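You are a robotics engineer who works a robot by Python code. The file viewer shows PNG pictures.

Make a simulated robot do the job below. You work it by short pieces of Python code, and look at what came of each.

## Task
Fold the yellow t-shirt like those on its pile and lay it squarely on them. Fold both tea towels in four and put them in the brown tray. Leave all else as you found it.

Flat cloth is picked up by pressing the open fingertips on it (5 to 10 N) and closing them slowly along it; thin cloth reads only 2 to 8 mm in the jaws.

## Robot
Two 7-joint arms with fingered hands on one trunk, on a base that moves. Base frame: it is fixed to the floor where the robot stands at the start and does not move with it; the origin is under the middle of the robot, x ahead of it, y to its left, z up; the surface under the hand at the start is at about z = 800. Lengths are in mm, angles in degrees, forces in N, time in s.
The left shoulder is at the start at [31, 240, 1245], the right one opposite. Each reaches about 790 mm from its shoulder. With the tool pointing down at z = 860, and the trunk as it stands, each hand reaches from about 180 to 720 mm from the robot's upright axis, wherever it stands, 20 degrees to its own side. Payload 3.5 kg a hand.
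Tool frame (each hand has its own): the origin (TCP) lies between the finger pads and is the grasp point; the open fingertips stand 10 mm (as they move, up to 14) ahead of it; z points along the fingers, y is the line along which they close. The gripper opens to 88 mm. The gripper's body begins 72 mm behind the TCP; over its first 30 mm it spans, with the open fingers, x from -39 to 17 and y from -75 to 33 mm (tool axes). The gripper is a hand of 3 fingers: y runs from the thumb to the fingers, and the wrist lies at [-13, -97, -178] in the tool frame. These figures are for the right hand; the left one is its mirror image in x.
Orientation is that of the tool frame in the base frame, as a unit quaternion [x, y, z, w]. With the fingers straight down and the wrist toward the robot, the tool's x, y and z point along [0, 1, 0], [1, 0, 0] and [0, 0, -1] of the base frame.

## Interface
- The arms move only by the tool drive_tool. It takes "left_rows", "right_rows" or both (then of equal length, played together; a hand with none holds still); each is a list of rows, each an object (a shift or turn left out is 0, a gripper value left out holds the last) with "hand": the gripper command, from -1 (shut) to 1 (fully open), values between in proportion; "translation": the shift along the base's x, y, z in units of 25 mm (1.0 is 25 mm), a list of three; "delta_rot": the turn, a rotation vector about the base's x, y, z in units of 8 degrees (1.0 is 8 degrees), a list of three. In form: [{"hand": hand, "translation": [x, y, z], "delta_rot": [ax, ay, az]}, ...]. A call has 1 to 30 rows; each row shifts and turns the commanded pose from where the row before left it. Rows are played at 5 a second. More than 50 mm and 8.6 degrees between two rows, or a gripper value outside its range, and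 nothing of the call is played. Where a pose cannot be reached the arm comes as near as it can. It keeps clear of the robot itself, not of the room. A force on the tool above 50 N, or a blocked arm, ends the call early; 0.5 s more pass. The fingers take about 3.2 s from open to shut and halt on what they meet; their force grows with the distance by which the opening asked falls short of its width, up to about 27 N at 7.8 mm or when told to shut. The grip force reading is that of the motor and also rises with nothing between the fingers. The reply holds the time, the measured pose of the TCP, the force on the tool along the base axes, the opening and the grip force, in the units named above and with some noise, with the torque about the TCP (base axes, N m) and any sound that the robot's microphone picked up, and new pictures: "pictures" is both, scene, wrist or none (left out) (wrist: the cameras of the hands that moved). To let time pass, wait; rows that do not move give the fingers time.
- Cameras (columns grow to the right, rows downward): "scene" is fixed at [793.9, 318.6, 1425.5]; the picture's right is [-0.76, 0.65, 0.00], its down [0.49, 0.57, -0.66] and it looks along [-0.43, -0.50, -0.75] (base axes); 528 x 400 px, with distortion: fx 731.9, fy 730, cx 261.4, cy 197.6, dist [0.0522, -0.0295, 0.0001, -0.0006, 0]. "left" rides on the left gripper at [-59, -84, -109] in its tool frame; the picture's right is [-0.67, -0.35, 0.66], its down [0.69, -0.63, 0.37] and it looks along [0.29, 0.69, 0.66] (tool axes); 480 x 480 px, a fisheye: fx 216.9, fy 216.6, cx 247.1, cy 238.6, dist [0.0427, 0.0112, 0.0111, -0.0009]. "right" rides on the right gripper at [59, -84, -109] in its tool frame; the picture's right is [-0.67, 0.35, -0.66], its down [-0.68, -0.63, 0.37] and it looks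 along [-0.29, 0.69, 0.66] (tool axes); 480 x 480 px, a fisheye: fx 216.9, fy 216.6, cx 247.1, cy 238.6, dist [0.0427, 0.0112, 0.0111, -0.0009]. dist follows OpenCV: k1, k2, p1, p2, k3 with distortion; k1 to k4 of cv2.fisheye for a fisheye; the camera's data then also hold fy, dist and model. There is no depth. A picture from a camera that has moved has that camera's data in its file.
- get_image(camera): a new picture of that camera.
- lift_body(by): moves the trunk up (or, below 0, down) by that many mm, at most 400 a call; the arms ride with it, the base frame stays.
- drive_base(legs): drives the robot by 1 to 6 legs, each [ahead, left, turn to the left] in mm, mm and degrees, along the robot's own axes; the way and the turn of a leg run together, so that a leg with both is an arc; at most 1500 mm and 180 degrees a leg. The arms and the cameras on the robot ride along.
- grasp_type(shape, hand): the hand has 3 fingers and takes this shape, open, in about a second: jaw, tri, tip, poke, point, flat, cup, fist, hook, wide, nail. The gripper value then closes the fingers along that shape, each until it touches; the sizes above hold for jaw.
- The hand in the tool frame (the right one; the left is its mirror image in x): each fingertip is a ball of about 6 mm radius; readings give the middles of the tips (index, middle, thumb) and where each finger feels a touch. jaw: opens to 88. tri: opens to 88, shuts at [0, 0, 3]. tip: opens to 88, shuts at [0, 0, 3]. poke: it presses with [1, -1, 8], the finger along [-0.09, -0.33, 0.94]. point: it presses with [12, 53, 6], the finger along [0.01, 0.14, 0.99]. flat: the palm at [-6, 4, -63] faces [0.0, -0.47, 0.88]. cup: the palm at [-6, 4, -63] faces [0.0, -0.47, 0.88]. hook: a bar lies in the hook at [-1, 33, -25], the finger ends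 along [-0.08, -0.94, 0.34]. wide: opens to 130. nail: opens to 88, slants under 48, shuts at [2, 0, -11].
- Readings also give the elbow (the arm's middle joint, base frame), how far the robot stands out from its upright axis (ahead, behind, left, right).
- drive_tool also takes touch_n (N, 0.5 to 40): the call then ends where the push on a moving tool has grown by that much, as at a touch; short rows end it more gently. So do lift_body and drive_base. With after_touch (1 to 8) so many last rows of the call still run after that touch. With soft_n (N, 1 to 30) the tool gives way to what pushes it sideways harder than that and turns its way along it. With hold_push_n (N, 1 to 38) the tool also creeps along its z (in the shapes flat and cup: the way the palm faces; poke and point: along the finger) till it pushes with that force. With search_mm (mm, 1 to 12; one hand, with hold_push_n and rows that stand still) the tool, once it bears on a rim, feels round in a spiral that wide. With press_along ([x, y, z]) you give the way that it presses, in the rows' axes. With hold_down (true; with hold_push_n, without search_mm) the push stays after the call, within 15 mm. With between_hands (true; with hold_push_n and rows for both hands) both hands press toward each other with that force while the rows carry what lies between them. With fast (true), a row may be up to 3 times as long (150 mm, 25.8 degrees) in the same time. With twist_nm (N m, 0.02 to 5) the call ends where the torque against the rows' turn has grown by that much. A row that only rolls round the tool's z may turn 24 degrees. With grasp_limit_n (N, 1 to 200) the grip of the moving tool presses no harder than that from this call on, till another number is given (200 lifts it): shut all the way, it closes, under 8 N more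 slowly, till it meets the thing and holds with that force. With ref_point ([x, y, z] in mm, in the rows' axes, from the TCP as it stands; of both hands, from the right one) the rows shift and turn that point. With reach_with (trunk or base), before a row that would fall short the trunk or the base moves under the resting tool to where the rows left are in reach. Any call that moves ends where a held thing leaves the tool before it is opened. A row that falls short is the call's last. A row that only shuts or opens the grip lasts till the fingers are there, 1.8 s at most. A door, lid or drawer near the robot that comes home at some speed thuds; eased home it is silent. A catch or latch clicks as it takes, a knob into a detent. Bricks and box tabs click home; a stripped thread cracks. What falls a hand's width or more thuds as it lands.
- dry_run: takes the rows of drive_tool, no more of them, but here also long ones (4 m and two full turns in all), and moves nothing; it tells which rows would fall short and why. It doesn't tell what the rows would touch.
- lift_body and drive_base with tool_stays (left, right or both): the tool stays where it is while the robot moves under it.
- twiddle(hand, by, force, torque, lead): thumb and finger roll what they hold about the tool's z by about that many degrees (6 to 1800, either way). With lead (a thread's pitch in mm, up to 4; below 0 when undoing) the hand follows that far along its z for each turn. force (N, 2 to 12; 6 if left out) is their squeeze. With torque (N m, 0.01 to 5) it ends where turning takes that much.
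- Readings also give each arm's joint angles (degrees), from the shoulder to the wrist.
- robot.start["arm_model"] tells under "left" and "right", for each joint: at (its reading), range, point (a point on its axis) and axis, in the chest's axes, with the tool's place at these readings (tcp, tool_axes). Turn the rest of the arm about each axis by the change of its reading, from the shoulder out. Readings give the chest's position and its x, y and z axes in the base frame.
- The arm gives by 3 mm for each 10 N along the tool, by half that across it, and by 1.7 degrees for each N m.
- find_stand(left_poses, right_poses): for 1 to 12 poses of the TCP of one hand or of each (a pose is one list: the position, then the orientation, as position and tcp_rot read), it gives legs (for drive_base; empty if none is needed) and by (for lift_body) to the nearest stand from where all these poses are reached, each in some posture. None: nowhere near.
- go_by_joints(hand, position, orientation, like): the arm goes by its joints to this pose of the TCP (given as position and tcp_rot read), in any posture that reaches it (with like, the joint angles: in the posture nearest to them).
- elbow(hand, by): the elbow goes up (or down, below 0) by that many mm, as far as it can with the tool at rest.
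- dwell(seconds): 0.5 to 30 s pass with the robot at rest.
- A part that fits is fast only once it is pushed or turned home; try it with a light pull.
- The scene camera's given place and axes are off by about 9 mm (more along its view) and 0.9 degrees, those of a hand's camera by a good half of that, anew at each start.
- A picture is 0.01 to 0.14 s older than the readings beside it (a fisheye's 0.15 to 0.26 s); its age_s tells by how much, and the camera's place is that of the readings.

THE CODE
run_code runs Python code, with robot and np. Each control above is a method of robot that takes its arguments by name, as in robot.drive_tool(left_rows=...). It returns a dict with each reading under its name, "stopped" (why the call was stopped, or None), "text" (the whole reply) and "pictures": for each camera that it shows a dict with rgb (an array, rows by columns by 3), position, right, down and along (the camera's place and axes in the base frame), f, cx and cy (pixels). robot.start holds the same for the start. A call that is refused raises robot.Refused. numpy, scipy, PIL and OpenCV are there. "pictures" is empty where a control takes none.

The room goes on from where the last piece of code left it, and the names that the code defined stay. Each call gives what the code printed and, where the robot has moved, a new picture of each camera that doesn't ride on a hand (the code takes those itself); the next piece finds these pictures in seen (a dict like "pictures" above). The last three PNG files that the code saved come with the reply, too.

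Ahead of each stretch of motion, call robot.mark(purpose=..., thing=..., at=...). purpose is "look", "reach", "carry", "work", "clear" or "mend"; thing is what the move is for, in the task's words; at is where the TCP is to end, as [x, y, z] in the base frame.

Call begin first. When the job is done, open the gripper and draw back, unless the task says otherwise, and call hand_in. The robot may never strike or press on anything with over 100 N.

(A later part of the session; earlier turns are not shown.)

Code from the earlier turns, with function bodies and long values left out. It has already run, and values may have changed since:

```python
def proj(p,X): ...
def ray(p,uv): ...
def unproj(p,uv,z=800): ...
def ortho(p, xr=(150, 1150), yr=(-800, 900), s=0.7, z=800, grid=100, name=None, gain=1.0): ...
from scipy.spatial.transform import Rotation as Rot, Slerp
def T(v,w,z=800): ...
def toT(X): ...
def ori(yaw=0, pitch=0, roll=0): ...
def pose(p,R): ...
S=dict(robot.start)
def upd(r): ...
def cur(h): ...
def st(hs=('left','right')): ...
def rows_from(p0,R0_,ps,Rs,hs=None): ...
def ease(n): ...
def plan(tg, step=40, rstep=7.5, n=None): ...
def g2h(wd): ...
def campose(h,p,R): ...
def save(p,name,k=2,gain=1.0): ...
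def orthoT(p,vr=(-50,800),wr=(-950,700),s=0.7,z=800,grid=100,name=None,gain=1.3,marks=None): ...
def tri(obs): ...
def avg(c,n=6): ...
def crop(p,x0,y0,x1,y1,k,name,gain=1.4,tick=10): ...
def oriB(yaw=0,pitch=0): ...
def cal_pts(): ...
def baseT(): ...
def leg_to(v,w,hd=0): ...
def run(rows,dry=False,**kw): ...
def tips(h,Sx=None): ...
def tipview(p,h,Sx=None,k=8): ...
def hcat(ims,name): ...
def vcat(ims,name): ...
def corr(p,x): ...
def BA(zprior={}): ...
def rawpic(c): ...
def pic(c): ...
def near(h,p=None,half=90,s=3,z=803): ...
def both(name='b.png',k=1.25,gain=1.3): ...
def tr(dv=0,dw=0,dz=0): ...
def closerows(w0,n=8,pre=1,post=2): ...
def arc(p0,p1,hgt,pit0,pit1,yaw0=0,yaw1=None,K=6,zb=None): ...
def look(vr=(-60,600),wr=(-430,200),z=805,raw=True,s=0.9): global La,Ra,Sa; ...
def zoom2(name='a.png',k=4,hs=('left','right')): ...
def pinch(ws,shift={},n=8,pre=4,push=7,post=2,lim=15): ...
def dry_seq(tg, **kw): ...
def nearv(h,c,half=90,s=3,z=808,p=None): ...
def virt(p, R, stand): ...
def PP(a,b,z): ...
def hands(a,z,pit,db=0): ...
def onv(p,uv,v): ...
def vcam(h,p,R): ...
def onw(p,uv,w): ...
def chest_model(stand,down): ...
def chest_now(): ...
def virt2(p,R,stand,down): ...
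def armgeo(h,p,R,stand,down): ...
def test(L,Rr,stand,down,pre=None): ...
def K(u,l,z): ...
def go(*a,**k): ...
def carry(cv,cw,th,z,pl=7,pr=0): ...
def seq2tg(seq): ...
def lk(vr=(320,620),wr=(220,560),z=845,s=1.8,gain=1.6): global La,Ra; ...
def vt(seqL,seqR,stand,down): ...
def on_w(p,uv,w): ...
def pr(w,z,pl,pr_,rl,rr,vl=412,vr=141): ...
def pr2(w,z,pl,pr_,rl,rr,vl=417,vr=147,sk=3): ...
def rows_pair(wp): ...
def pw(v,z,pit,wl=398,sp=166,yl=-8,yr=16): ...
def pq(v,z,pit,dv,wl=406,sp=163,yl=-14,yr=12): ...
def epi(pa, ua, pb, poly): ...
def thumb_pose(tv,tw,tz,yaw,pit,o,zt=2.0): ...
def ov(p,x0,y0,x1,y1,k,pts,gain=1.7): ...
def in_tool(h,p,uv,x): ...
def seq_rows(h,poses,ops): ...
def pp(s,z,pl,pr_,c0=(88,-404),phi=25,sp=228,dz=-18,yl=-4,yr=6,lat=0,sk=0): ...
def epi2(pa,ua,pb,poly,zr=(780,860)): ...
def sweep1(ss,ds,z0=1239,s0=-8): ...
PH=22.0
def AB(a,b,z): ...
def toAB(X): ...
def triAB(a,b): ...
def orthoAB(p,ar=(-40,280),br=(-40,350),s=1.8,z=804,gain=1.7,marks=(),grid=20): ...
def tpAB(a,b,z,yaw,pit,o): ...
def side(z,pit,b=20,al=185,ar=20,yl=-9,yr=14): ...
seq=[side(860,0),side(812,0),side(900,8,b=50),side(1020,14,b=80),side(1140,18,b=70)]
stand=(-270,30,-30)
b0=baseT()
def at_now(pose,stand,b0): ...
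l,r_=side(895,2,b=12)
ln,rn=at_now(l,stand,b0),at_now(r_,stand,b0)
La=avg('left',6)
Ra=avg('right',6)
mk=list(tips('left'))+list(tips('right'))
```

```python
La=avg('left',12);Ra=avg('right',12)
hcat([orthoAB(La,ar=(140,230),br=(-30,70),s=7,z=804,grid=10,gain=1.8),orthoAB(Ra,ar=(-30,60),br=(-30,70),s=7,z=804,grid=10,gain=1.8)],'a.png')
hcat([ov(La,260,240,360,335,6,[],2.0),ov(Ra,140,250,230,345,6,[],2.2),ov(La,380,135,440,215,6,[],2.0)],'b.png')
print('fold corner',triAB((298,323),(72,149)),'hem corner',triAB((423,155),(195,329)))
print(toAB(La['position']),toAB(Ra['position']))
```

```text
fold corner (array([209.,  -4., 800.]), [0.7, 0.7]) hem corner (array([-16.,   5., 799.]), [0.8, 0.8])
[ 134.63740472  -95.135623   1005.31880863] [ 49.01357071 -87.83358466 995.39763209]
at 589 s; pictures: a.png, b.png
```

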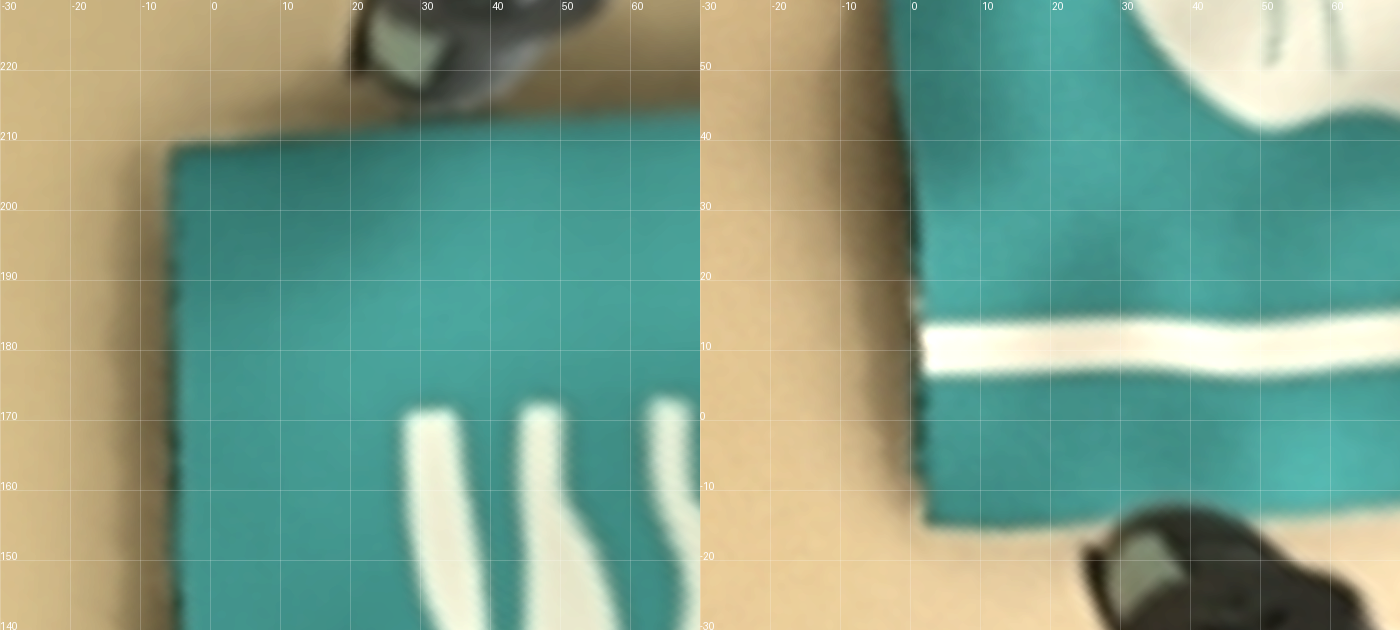

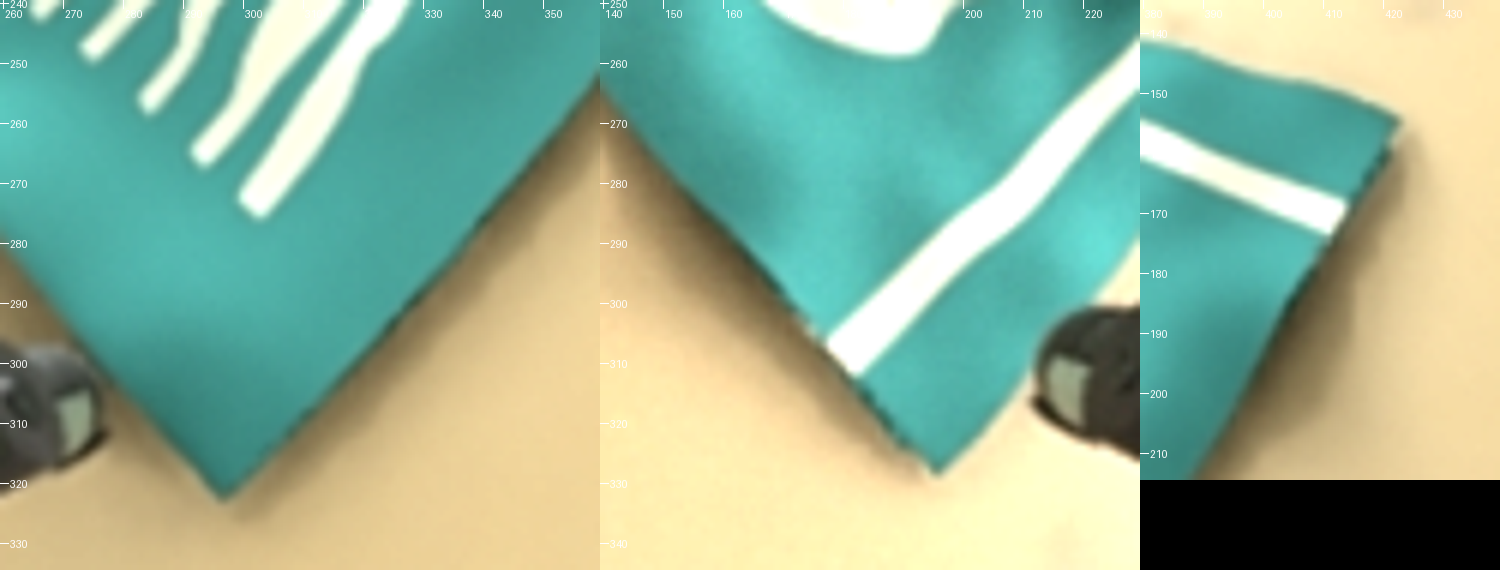

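```python
Rl=ori(PH-88-9,1);Rr=ori(PH-88+14,1)
go({'left':[(AB(185,21,850),Rl),(AB(186,23.5,826),Rl),(AB(186,23.5,813),Rl)],'right':[(AB(16,30,850),Rr),(AB(16,34.5,826),Rr),(AB(16,34.5,813),Rr)]},grip={'left':43,'right':43},step=15)
print([toAB(x).round(0) for x in tips('left')],[toAB(x).round(0) for x in tips('right')])
La=avg('left',4);Ra=avg('right',4)
hcat([ov(La,190,200,340,350,4,[],2.0),ov(Ra,150,200,300,350,4,[],2.2)],'b.png')
r=pinch({'left':43,'right':43},push=7,n=14,pre=3)
La=avg('left',4);Ra=avg('right',4)
hcat([ov(La,190,200,340,350,4,[],2.0),ov(Ra,150,200,300,350,4,[],2.2)],'a.png'); both(gain=1.6,name='c.png')
```

```text
DRY 6 ['every row is in reach']
[array([179.,  50., 810.]), array([193.,  52., 811.]), array([191.,  -5., 810.])] [array([ 29.,  58., 810.]), array([ 15.,  63., 810.]), array([  8.,   7., 809.])]
left T [ 281.  -172.2  810.1] base [ 614.2 -108.4  810.1] F [-1.1, 1.1, 8.7] w 10.0 gf 14.7 J [59.8, 32.4, -66.7, 62.4, 84.3, -41.1, 2.0] elbT [ 146.  174. 1078.]
right T [ 127.  -244.9  809.7] base [ 479.3 -212.2  809.7] F [0.2, 1.5, 5.9] w 9.0 gf 14.5 J [54.6, 21.7, -70.6, 87.4, 50.8, -108.3, 133.6] elbT [-163. -355. 1034.]
stopped: None | clock 598.8 | base [20.4, -27.6, -16.5] | chest [18.2, -25.5, 1209.6] [-285.0, 169.0]
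left [[-5.3, 8.7, 1.8], [10.1, 10.1, 1.4], [-1.2, -5.1, 1.7]]
right [[5.3, 7.2, 1.5], [-8.9, 11.4, 2.9], [0.9, -4.8, 1.1]]
at 599 s; pictures: scene, b.png, a.png, c.png
```

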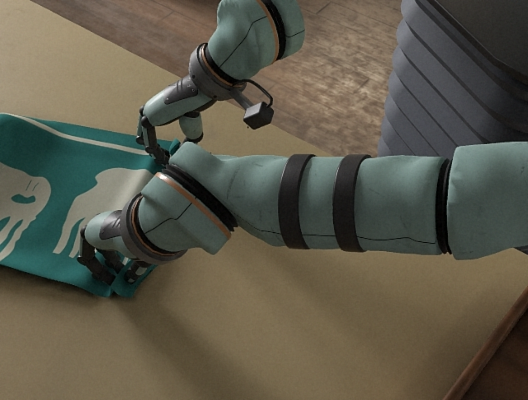

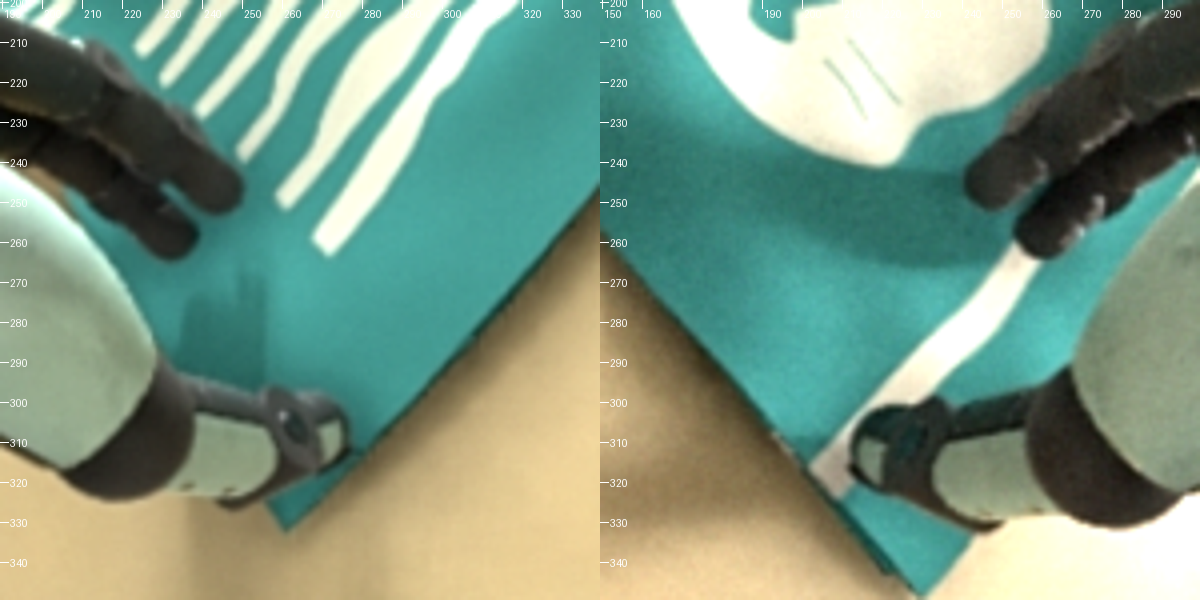

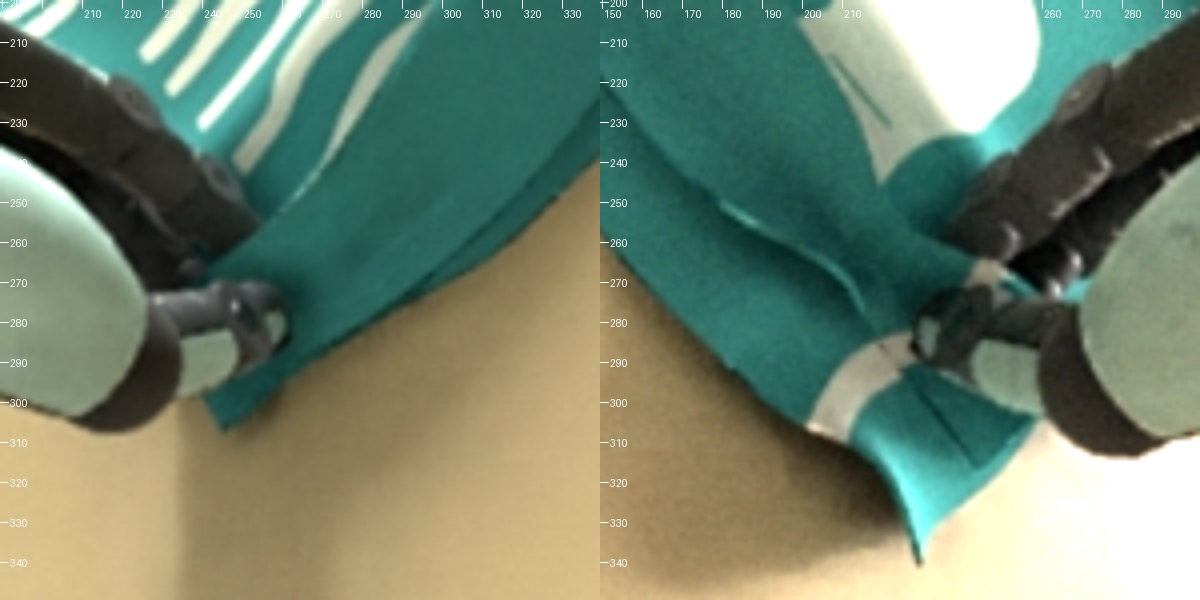

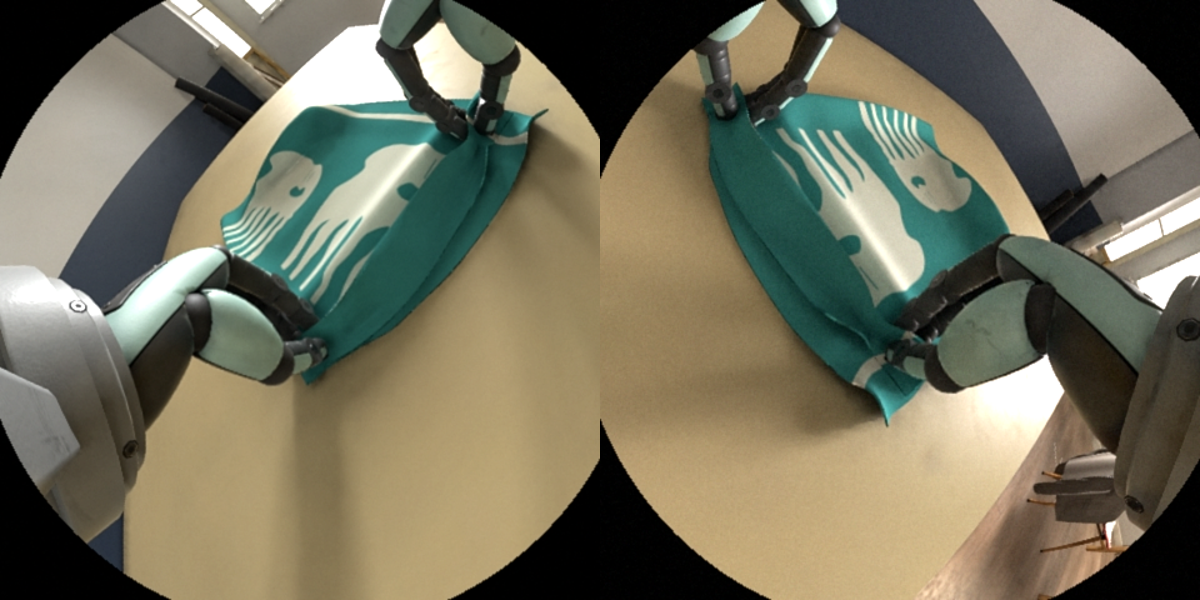

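```python
robot.mark(purpose='carry',thing='teal tea towel',at=[float(a) for a in AB(186,85,1140)])
go({'left':[(AB(186,27,835),ori(PH-88-10,3)),(AB(186,58,900),ori(PH-88-12,10))],'right':[(AB(17,38,835),ori(PH-88+14,3)),(AB(18,68,900),ori(PH-88+15,10))]},step=18)
st()
La=avg('left',4);Ra=avg('right',4); both(gain=1.7,k=1.5)
```

```text
DRY 6 ['every row is in reach']
left T [ 293.1 -203.1  894.6] base [ 632.6 -136.   894.6] F [-1.3, 1.1, -4.4] w 9.9 gf 15.3 J [63.6, 36.2, -61.6, 68.8, 88.9, -42.2, -0.8] elbT [ 160.  181. 1104.]
right T [ 141.4 -276.8  897. ] base [ 500.1 -240.3  897. ] F [-0.7, 3.4, -0.6] w 6.6 gf 15.1 J [58.1, 26.7, -65.0, 98.0, 54.3, -121.7, 136.2] elbT [-162. -380. 1059.]
stopped: None | clock 600.7 | base [20.4, -27.6, -16.5] | chest [21.0, -26.6, 1208.9] [-285.0, 169.0]
at 601 s; pictures: scene, b.png
```

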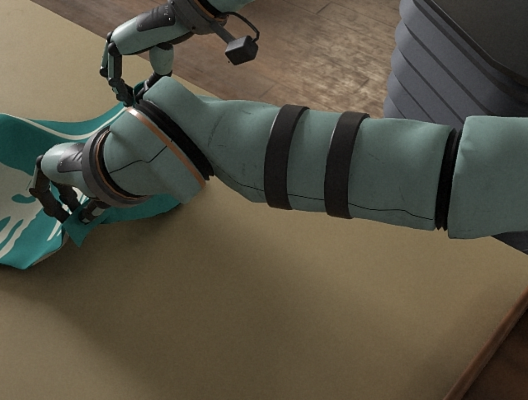

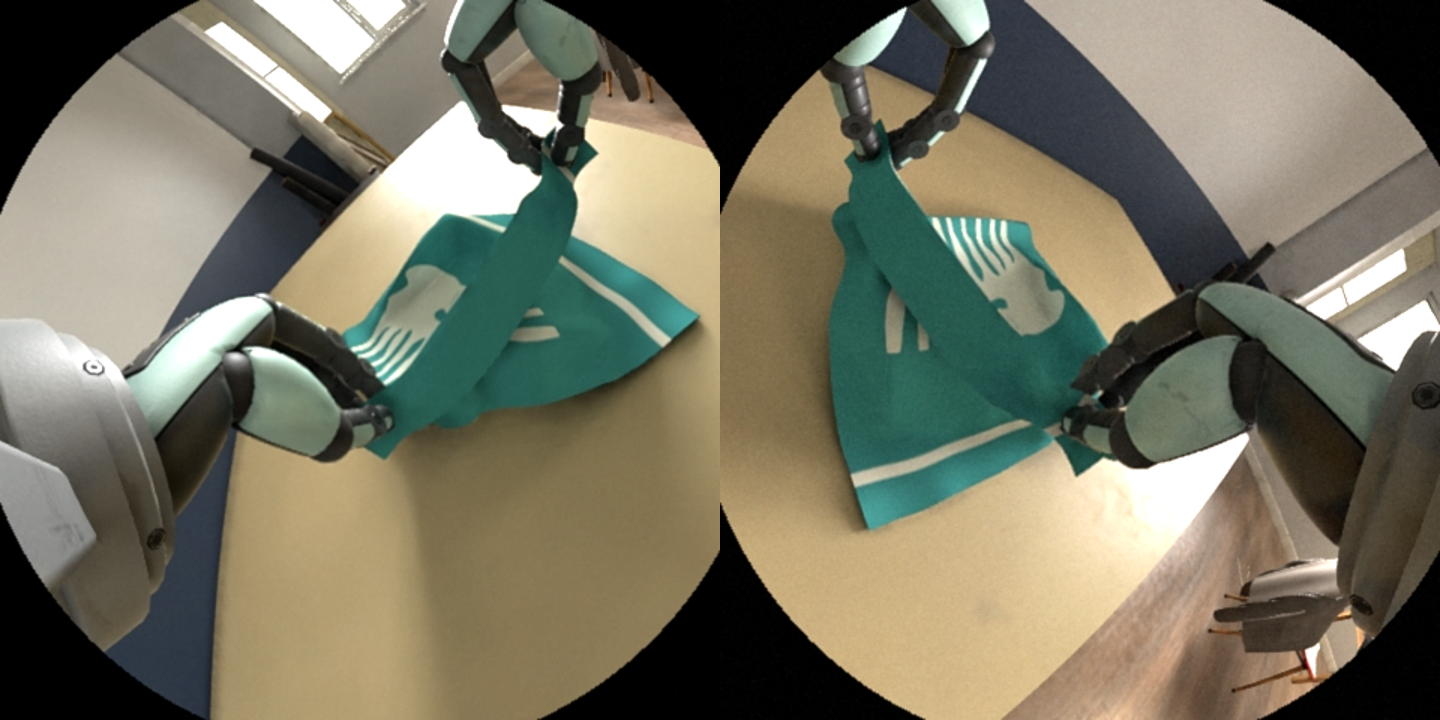

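```python
La=avg('left',8);Ra=avg('right',8)
mk=list(tips('left'))+list(tips('right'))
hcat([orthoAB(La,ar=(-50,240),br=(-50,200),s=2.6,z=802,marks=mk),orthoAB(Ra,ar=(-50,240),br=(-50,200),s=2.6,z=802,marks=mk)],'a.png')
print(triAB((466,211),(99,353)))
for nm,p,uv in [('Ra corner',Ra,(99,353)),('La corner',La,(466,211))]: print(nm,toAB(unproj(p,[uv],801)[0]).round(1))
print(toAB(cur('left')[0]),toAB(cur('right')[0]))
```

```text
(array([ 32.,  -4., 800.]), [0.2, 0.2])
Ra corner [ 31.6  -4.4 801. ]
La corner [ 32.2  -4.  801. ]
[186.26470416  57.02105303 894.6       ] [ 18.03091323  68.51590366 897.        ]
at 601 s; pictures: a.png
```

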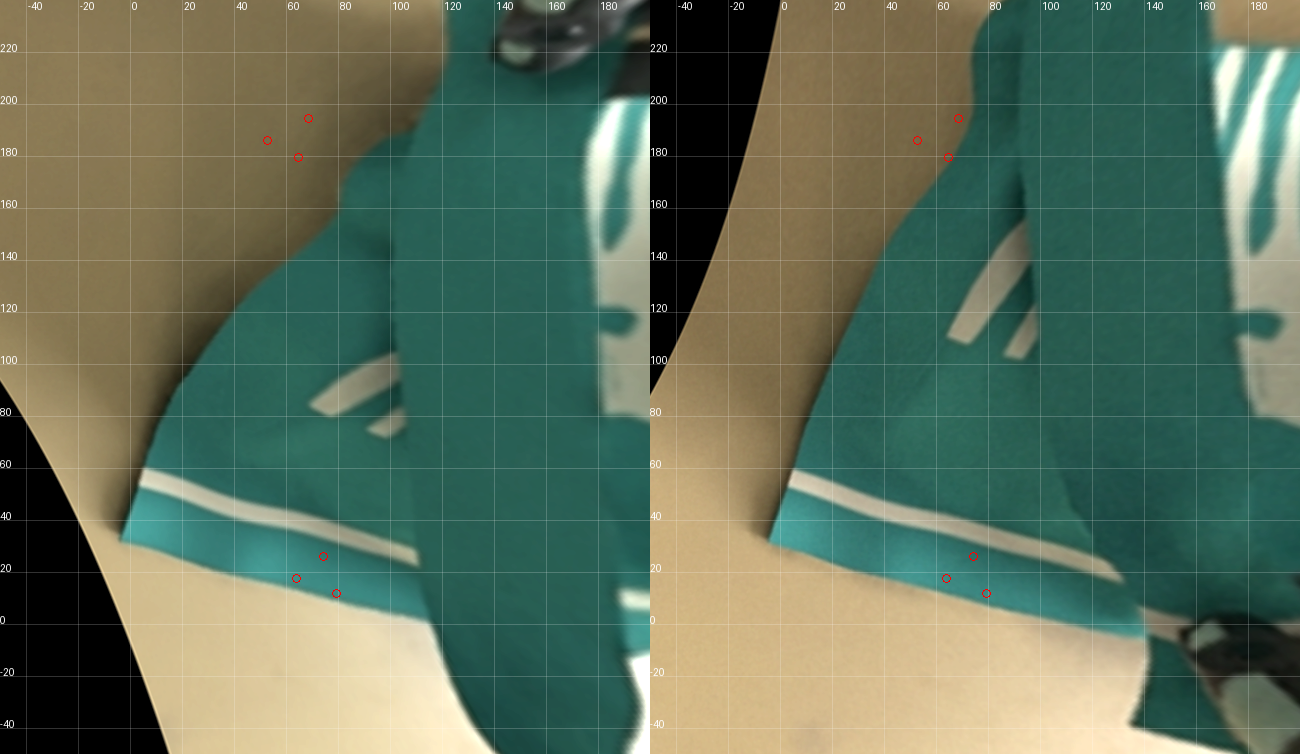

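```python
robot.mark(purpose='mend',thing='teal tea towel',at=[float(a) for a in AB(54,38,812)])
go({'left':[(AB(208,47,858),ori(PH-88-14,6)),(AB(222,40,817),ori(PH-88-14,2))],'right':[(AB(41,52,866),ori(PH-88+12,7)),(AB(55,40,838),ori(PH-88+9,3))]},step=16)
st()
La=avg('left',8);Ra=avg('right',8)
mk=list(tips('left'))+list(tips('right'))
hcat([orthoAB(La,ar=(-20,270),br=(-50,200),s=2.6,z=802,marks=mk),orthoAB(Ra,ar=(-20,270),br=(-50,200),s=2.6,z=802,marks=mk)],'a.png'); both(gain=1.7,k=1.4)
```

```text
DRY 6 ['every row is in reach']
left T [ 318.6 -173.6  816. ] base [ 651.3 -101.7  816. ] F [-1.5, -1.7, 0.9] w 9.9 gf 14.9 J [61.2, 27.4, -59.1, 47.2, 99.5, -46.6, -23.0] elbT [ 141.  147. 1078.]
right T [ 164.9 -236.4  837.7] base [ 514.5 -195.8  837.7] F [-1.3, 0.3, 1.6] w 6.6 gf 15.4 J [58.9, 14.9, -67.1, 79.1, 53.1, -114.1, 136.5] elbT [-134. -326. 1046.]
stopped: None | clock 602.5 | base [20.4, -27.6, -16.5] | chest [20.7, -26.2, 1209.8] [-285.0, 169.0]
at 602 s; pictures: scene, a.png, b.png
```

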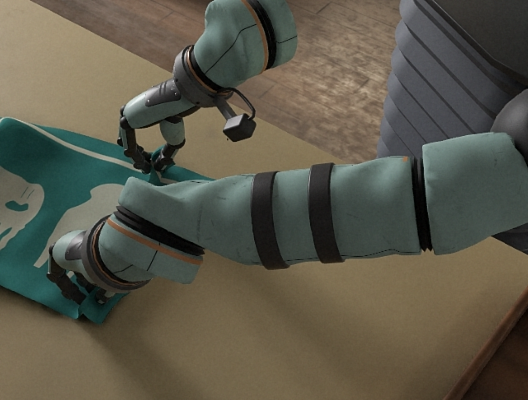

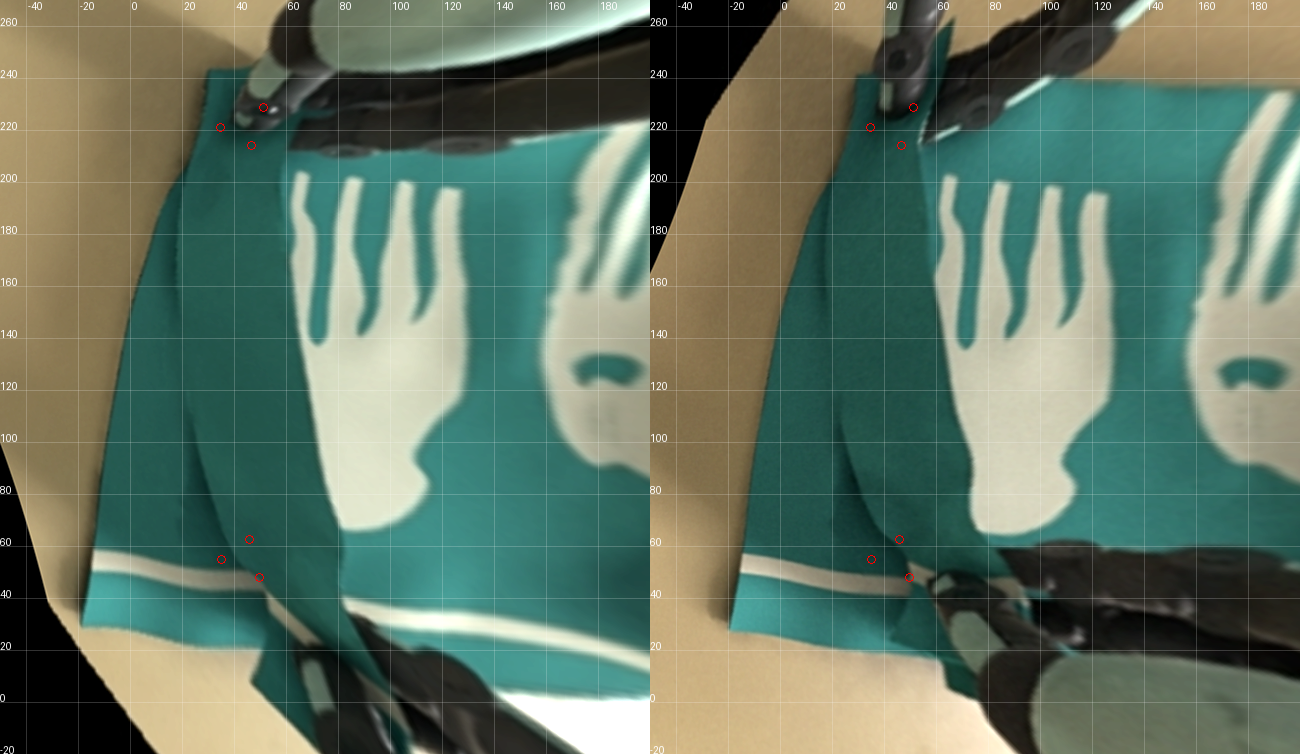

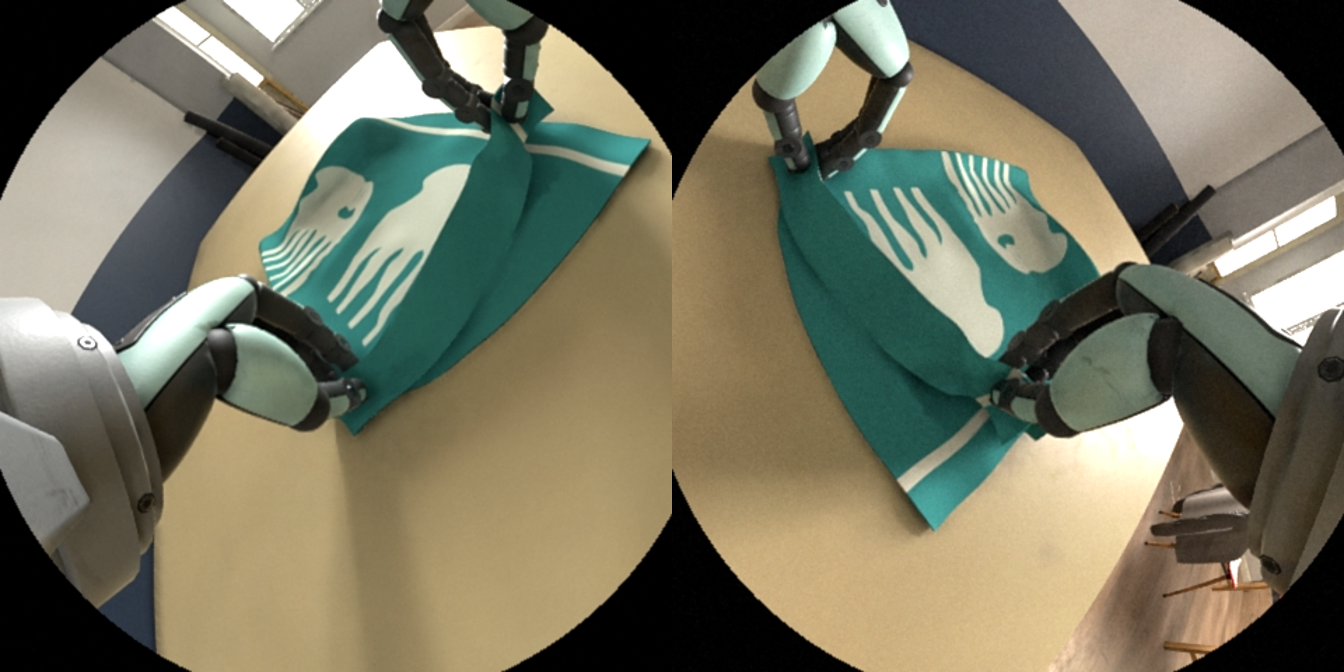

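```python
go({'left':[(AB(221,39,816),ori(-83,2))],'right':[(AB(53,27,826),ori(-60,2)),(AB(52,23,813),ori(-61,1))]},n=4)
rs=[{},{}]+[{'hand':g2h(7+36*(i+1)/9)} for i in range(9)]+[{}]
run({'right':rs},hold_push_n=5); st()
print([toAB(x).round(1) for x in tips('right')])
La=avg('left',8);Ra=avg('right',8)
mk=list(tips('left'))+list(tips('right'))
hcat([orthoAB(La,ar=(0,130),br=(-50,90),s=5,z=803,marks=mk,grid=10),orthoAB(Ra,ar=(0,130),br=(-50,90),s=5,z=803,marks=mk,grid=10)],'a.png'); both(gain=1.7,k=1.4)
```

```text
Traceback (most recent call last):
  File "code82", line 4, in go
    r=_go2(*a,**k)
  File "code10", line 10, in go
    r=_go(tg,grip,step,rstep,True,n)
  File "code4", line 71, in go
    rows=plan(tg,step,rstep,n)
  File "code4", line 42, in plan
    f=PchipInterpolator(t,tp)
ValueError: The length of `y` along `axis`=0 doesn't match the length of `x`
at 602 s; pictures: none, as the robot has not moved
```

```python
go({'left':[(AB(221.5,39.5,816),ori(-82,2)),(AB(221,39,816),ori(-83,2))],'right':[(AB(53,27,826),ori(-60,2)),(AB(52,23,813),ori(-61,1))]},n=4)
rs=[{},{}]+[{'hand':g2h(7+36*(i+1)/9)} for i in range(9)]+[{}]
run({'right':rs},hold_push_n=5); st()
print([toAB(x).round(1) for x in tips('right')])
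La=avg('left',8);Ra=avg('right',8)
mk=list(tips('left'))+list(tips('right'))
hcat([orthoAB(La,ar=(0,130),br=(-50,90),s=5,z=803,marks=mk,grid=10),orthoAB(Ra,ar=(0,130),br=(-50,90),s=5,z=803,marks=mk,grid=10)],'a.png'); both(gain=1.7,k=1.4)
```

```text
DRY 4 ['every row is in reach']
left T [ 319.  -173.7  816.5] base [ 651.7 -101.8  816.5] F [-3.0, -1.0, -1.6] w 9.8 gf 14.8 J [61.3, 26.3, -57.3, 44.7, 102.5, -48.9, -27.9] elbT [ 140.  143. 1078.]
right T [ 156.8 -222.1  811. ] base [ 503.5 -183.6  811. ] F [-0.8, -0.2, 4.1] w 44.7 gf 0.0 J [56.6, 11.3, -66.9, 74.7, 52.3, -114.2, 139.9] elbT [-135. -308. 1032.]
stopped: None | clock 608.6 | base [20.4, -27.6, -16.5] | chest [20.7, -26.3, 1209.8] [-285.0, 169.0]
[array([ 60.9,  50.7, 807.4]), array([ 47.8,  52.6, 808.8]), array([ 48.4,  -7.6, 808.6])]
at 609 s; pictures: scene, a.png, b.png
```

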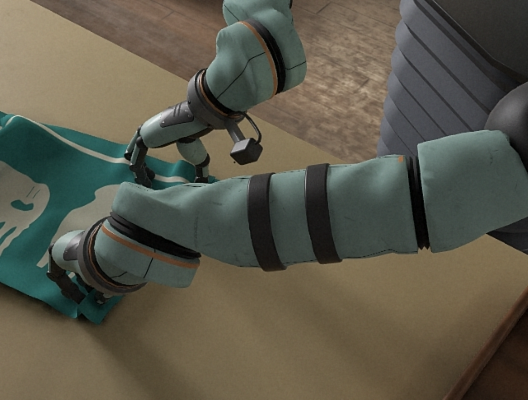

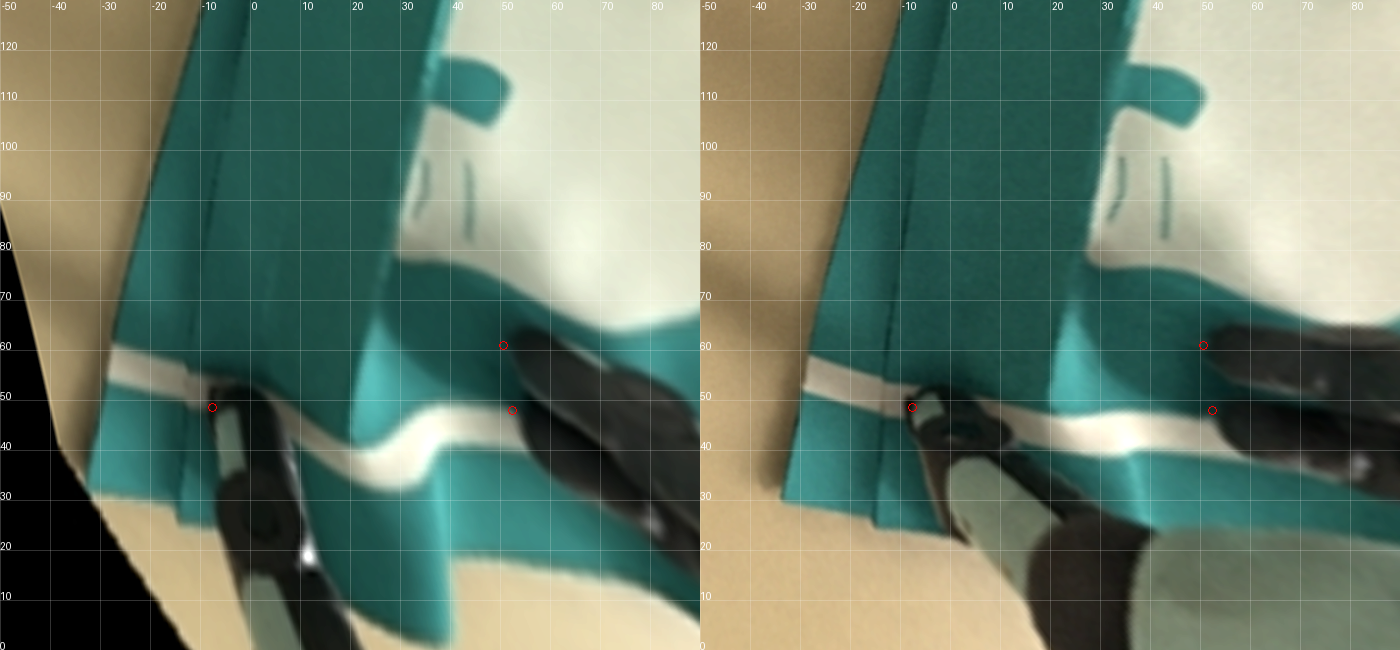

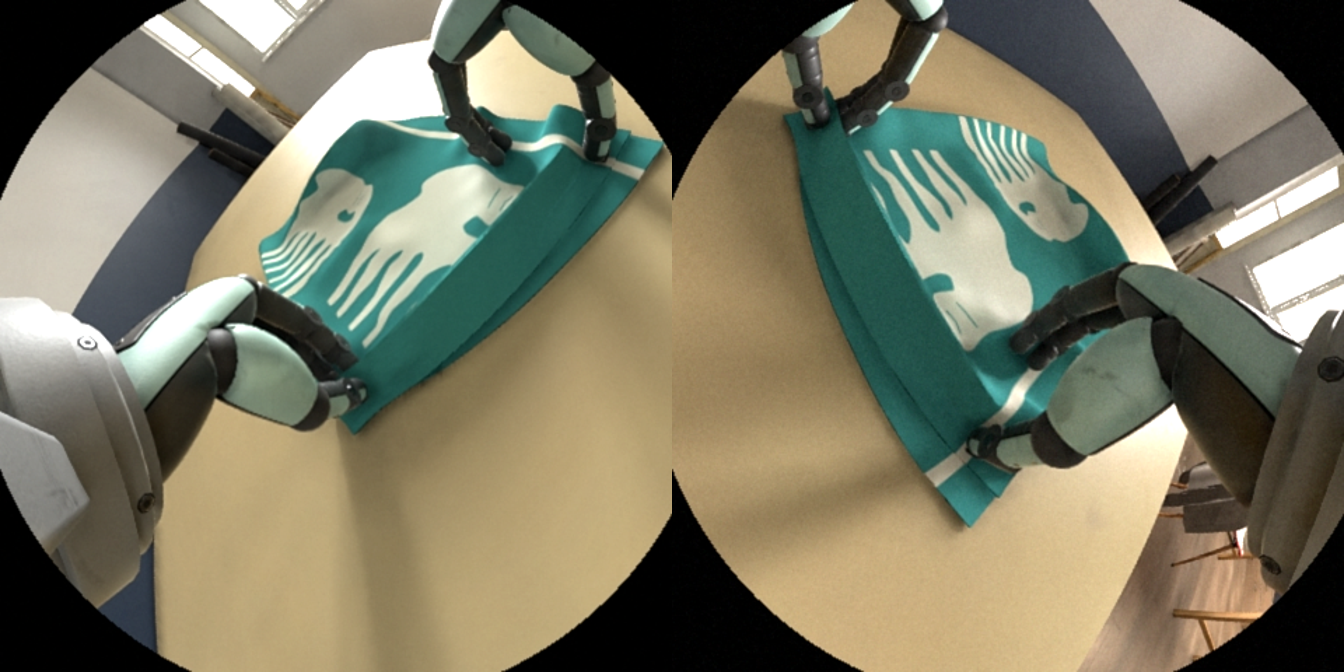

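```python
Rr=ori(-64,1)
def tcp_for_thumb(a,b,z,R,o=43): return AB(a,b,z)-R.apply([0,-(o/2+7),2.4])
p1=tcp_for_thumb(52,-24,811,Rr); print(toAB(p1))
pc=toAB(cur('right')[0])
go({'right':[(AB(pc[0],pc[1]-1,822),ori(-61,1)),(p1+[0,0,12],Rr),(p1+[0,0,1],Rr)]},grip={'right':43},n=6)
print([toAB(x).round(1) for x in tips('right')])
La=avg('left',8);Ra=avg('right',8)
mk=list(tips('left'))+list(tips('right'))
hcat([orthoAB(La,ar=(0,130),br=(-50,90),s=5,z=803,marks=mk,grid=10),orthoAB(Ra,ar=(0,130),br=(-50,90),s=5,z=803,marks=mk,grid=10)],'a.png'); both(gain=1.7,k=1.4)
```

```text
[ 53.98483491   4.38446157 813.89702805]
DRY 6 ['every row is in reach']
[array([ 60.2,  31.7, 810.9]), array([ 47. ,  32.9, 812.2]), array([ 51.7, -24.1, 810.6])]
at 610 s; pictures: scene, a.png, b.png
```

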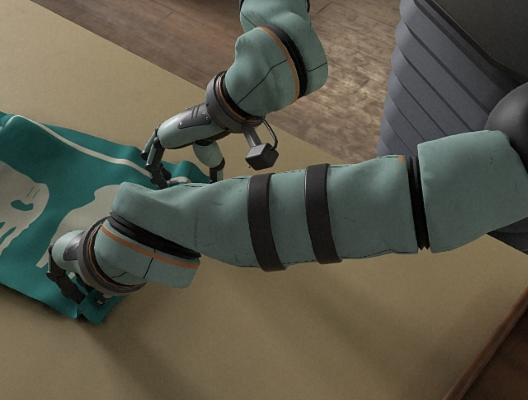

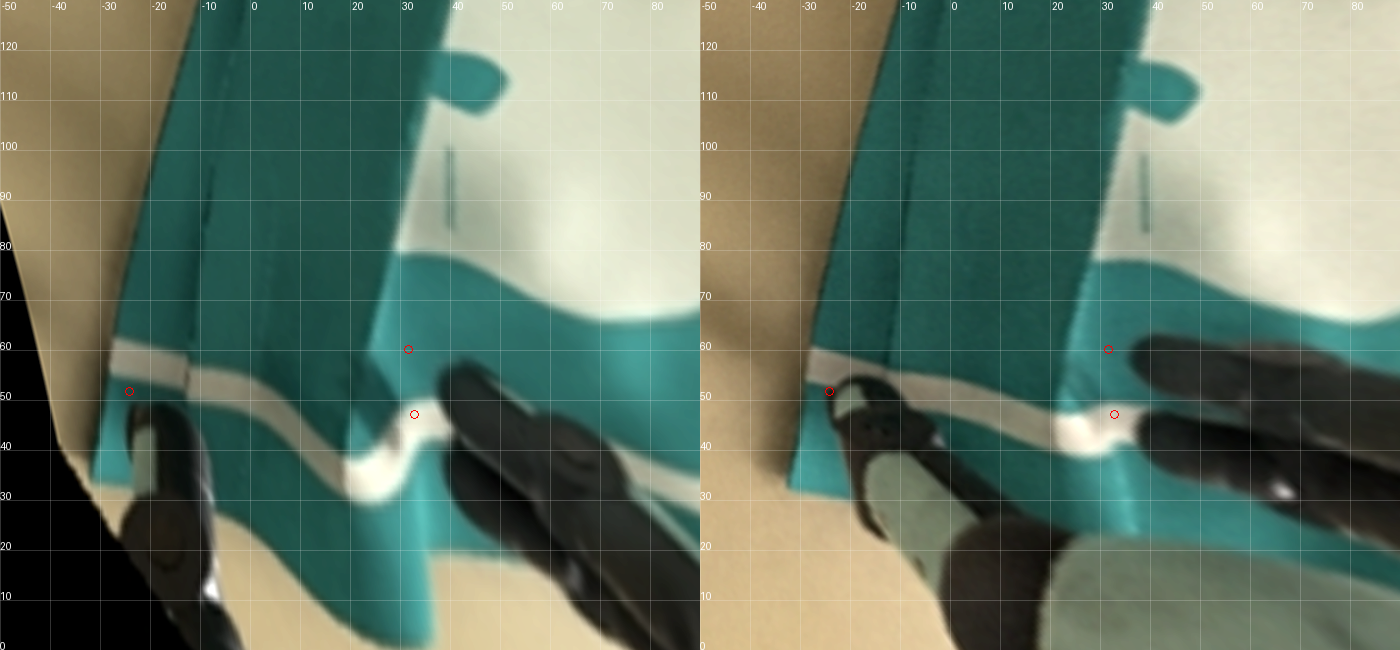

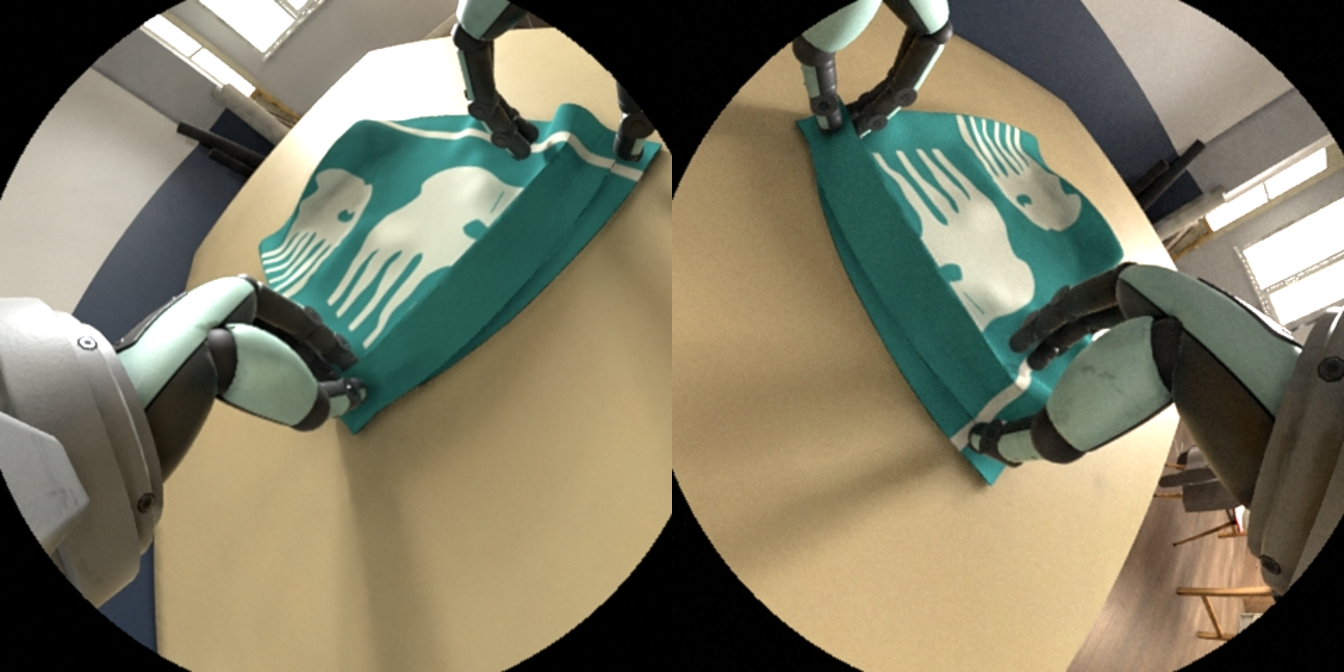

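```python
r=pinch({'right':43},shift={'right':16},push=7,n=14,pre=3); st()
print(toAB(cur('right')[0]))
La=avg('left',5);Ra=avg('right',5)
hcat([ov(La,330,40,480,190,5,[],2.0),ov(Ra,150,200,300,350,5,[],2.2)],'a.png'); both(gain=1.7,k=1.4)
```

```text
right T [ 158.  -218.   809.1] base [ 503.8 -179.3  809.1] F [-1.9, 3.1, 8.8] w 9.0 gf 15.3 J [55.9, 9.0, -65.5, 72.1, 51.5, -116.1, 142.6] elbT [-133. -296. 1028.]
stopped: None | clock 614.4 | base [20.4, -27.6, -16.5] | chest [19.6, -25.6, 1209.9] [-285.0, 169.0]
right [[4.4, 7.0, 2.1], [-10.6, 8.9, 1.6], [0.9, -5.1, 1.5]]
left T [ 318.8 -173.3  816.9] base [ 651.4 -101.4  816.9] F [-3.4, 0.5, -2.3] w 9.8 gf 15.3 J [61.4, 26.2, -57.2, 44.4, 102.6, -48.9, -28.2] elbT [ 139.  142. 1078.]
right T [ 158.  -218.   809.1] base [ 503.8 -179.3  809.1] F [-1.9, 3.1, 8.8] w 9.0 gf 15.3 J [55.9, 9.0, -65.5, 72.1, 51.5, -116.1, 142.6] elbT [-133. -296. 1028.]
stopped: None | clock 614.4 | base [20.4, -27.6, -16.5] | chest [19.6, -25.6, 1209.9] [-285.0, 169.0]
[ 55.46256591  20.20895408 809.1       ]
at 614 s; pictures: scene, a.png, b.png
```

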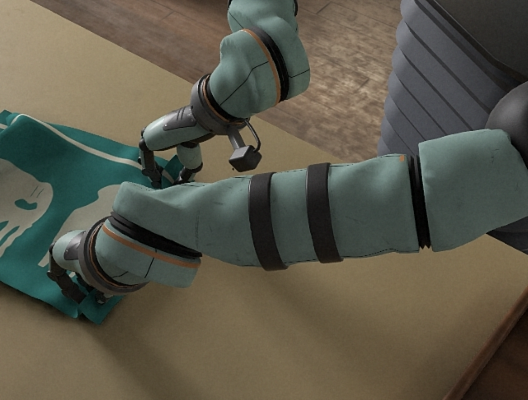

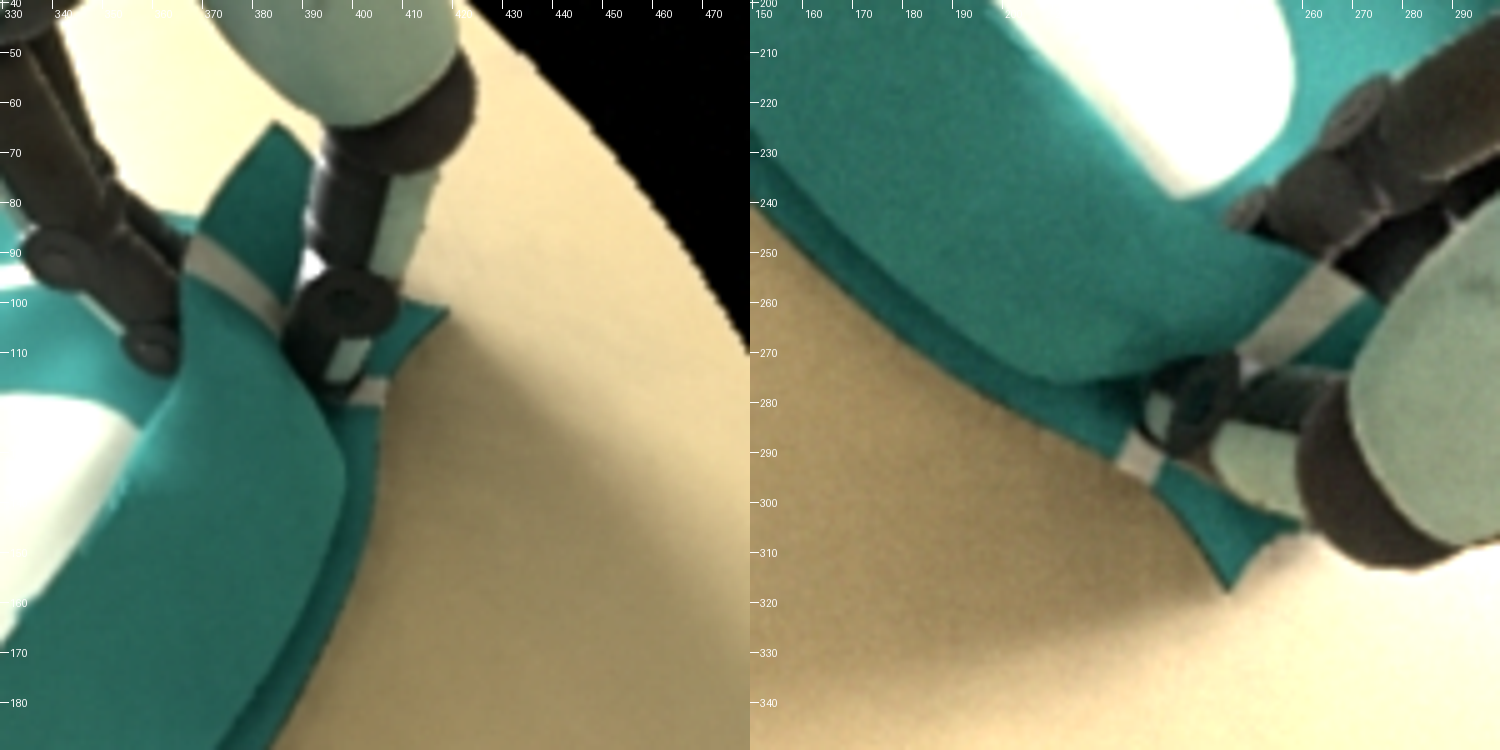

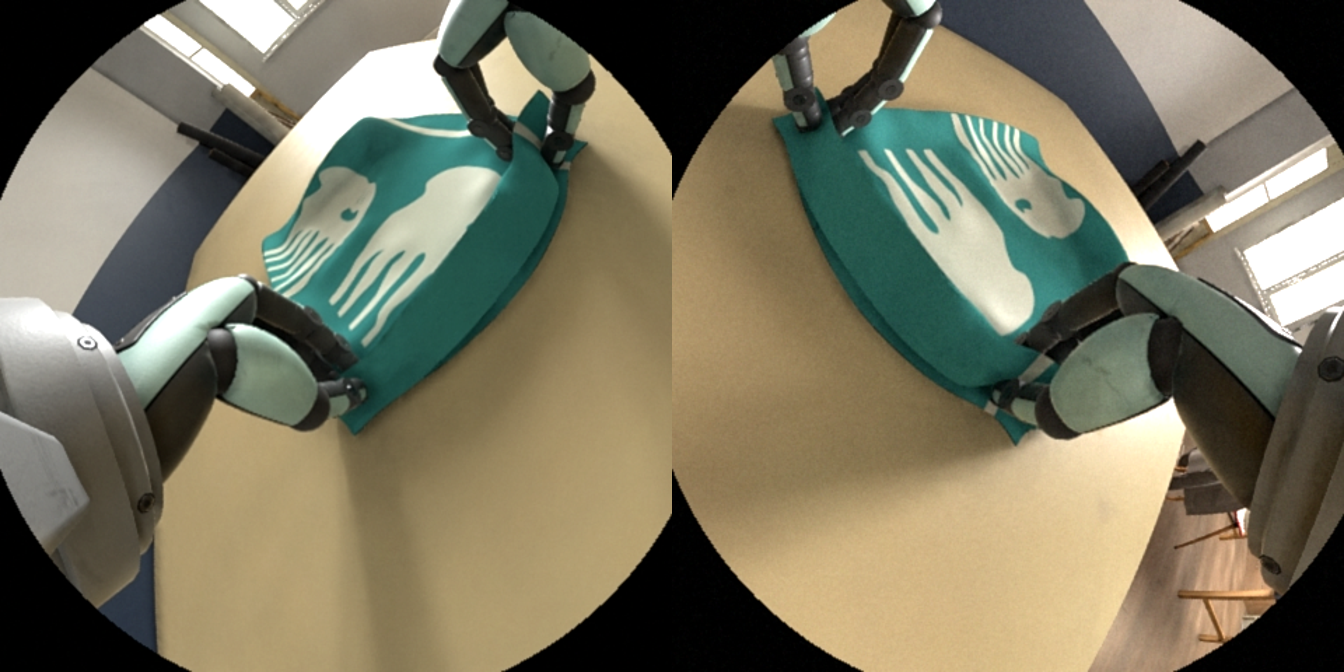

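```python
robot.mark(purpose='carry',thing='teal tea towel',at=[float(a) for a in AB(190,85,1140)])
go({'left':[(AB(220,42,838),ori(-83,3)),(AB(212,70,905),ori(-82,10))],'right':[(AB(54,25,835),ori(-63,3)),(AB(45,60,905),ori(-59,10))]},step=18)
st()
La=avg('left',4);Ra=avg('right',4); both(gain=1.7,k=1.5)
```

```text
DRY 6 ['every row is in reach']
left T [ 322.3 -206.1  905.8] base [ 661.8 -132.7  905.8] F [-2.4, -0.6, -2.4] w 9.6 gf 14.6 J [64.7, 31.5, -54.3, 56.1, 101.9, -49.4, -19.5] elbT [ 155.  158. 1105.]
right T [ 162.7 -259.5  901.8] base [ 517.2 -218.9  901.8] F [-0.4, 1.4, -0.5] w 6.1 gf 15.3 J [58.0, 17.0, -60.1, 88.4, 54.6, -130.5, 141.4] elbT [-139. -337. 1047.]
stopped: None | clock 616.1 | base [20.4, -27.6, -16.5] | chest [20.9, -26.8, 1209.7] [-285.0, 169.0]
at 616 s; pictures: scene, b.png
```

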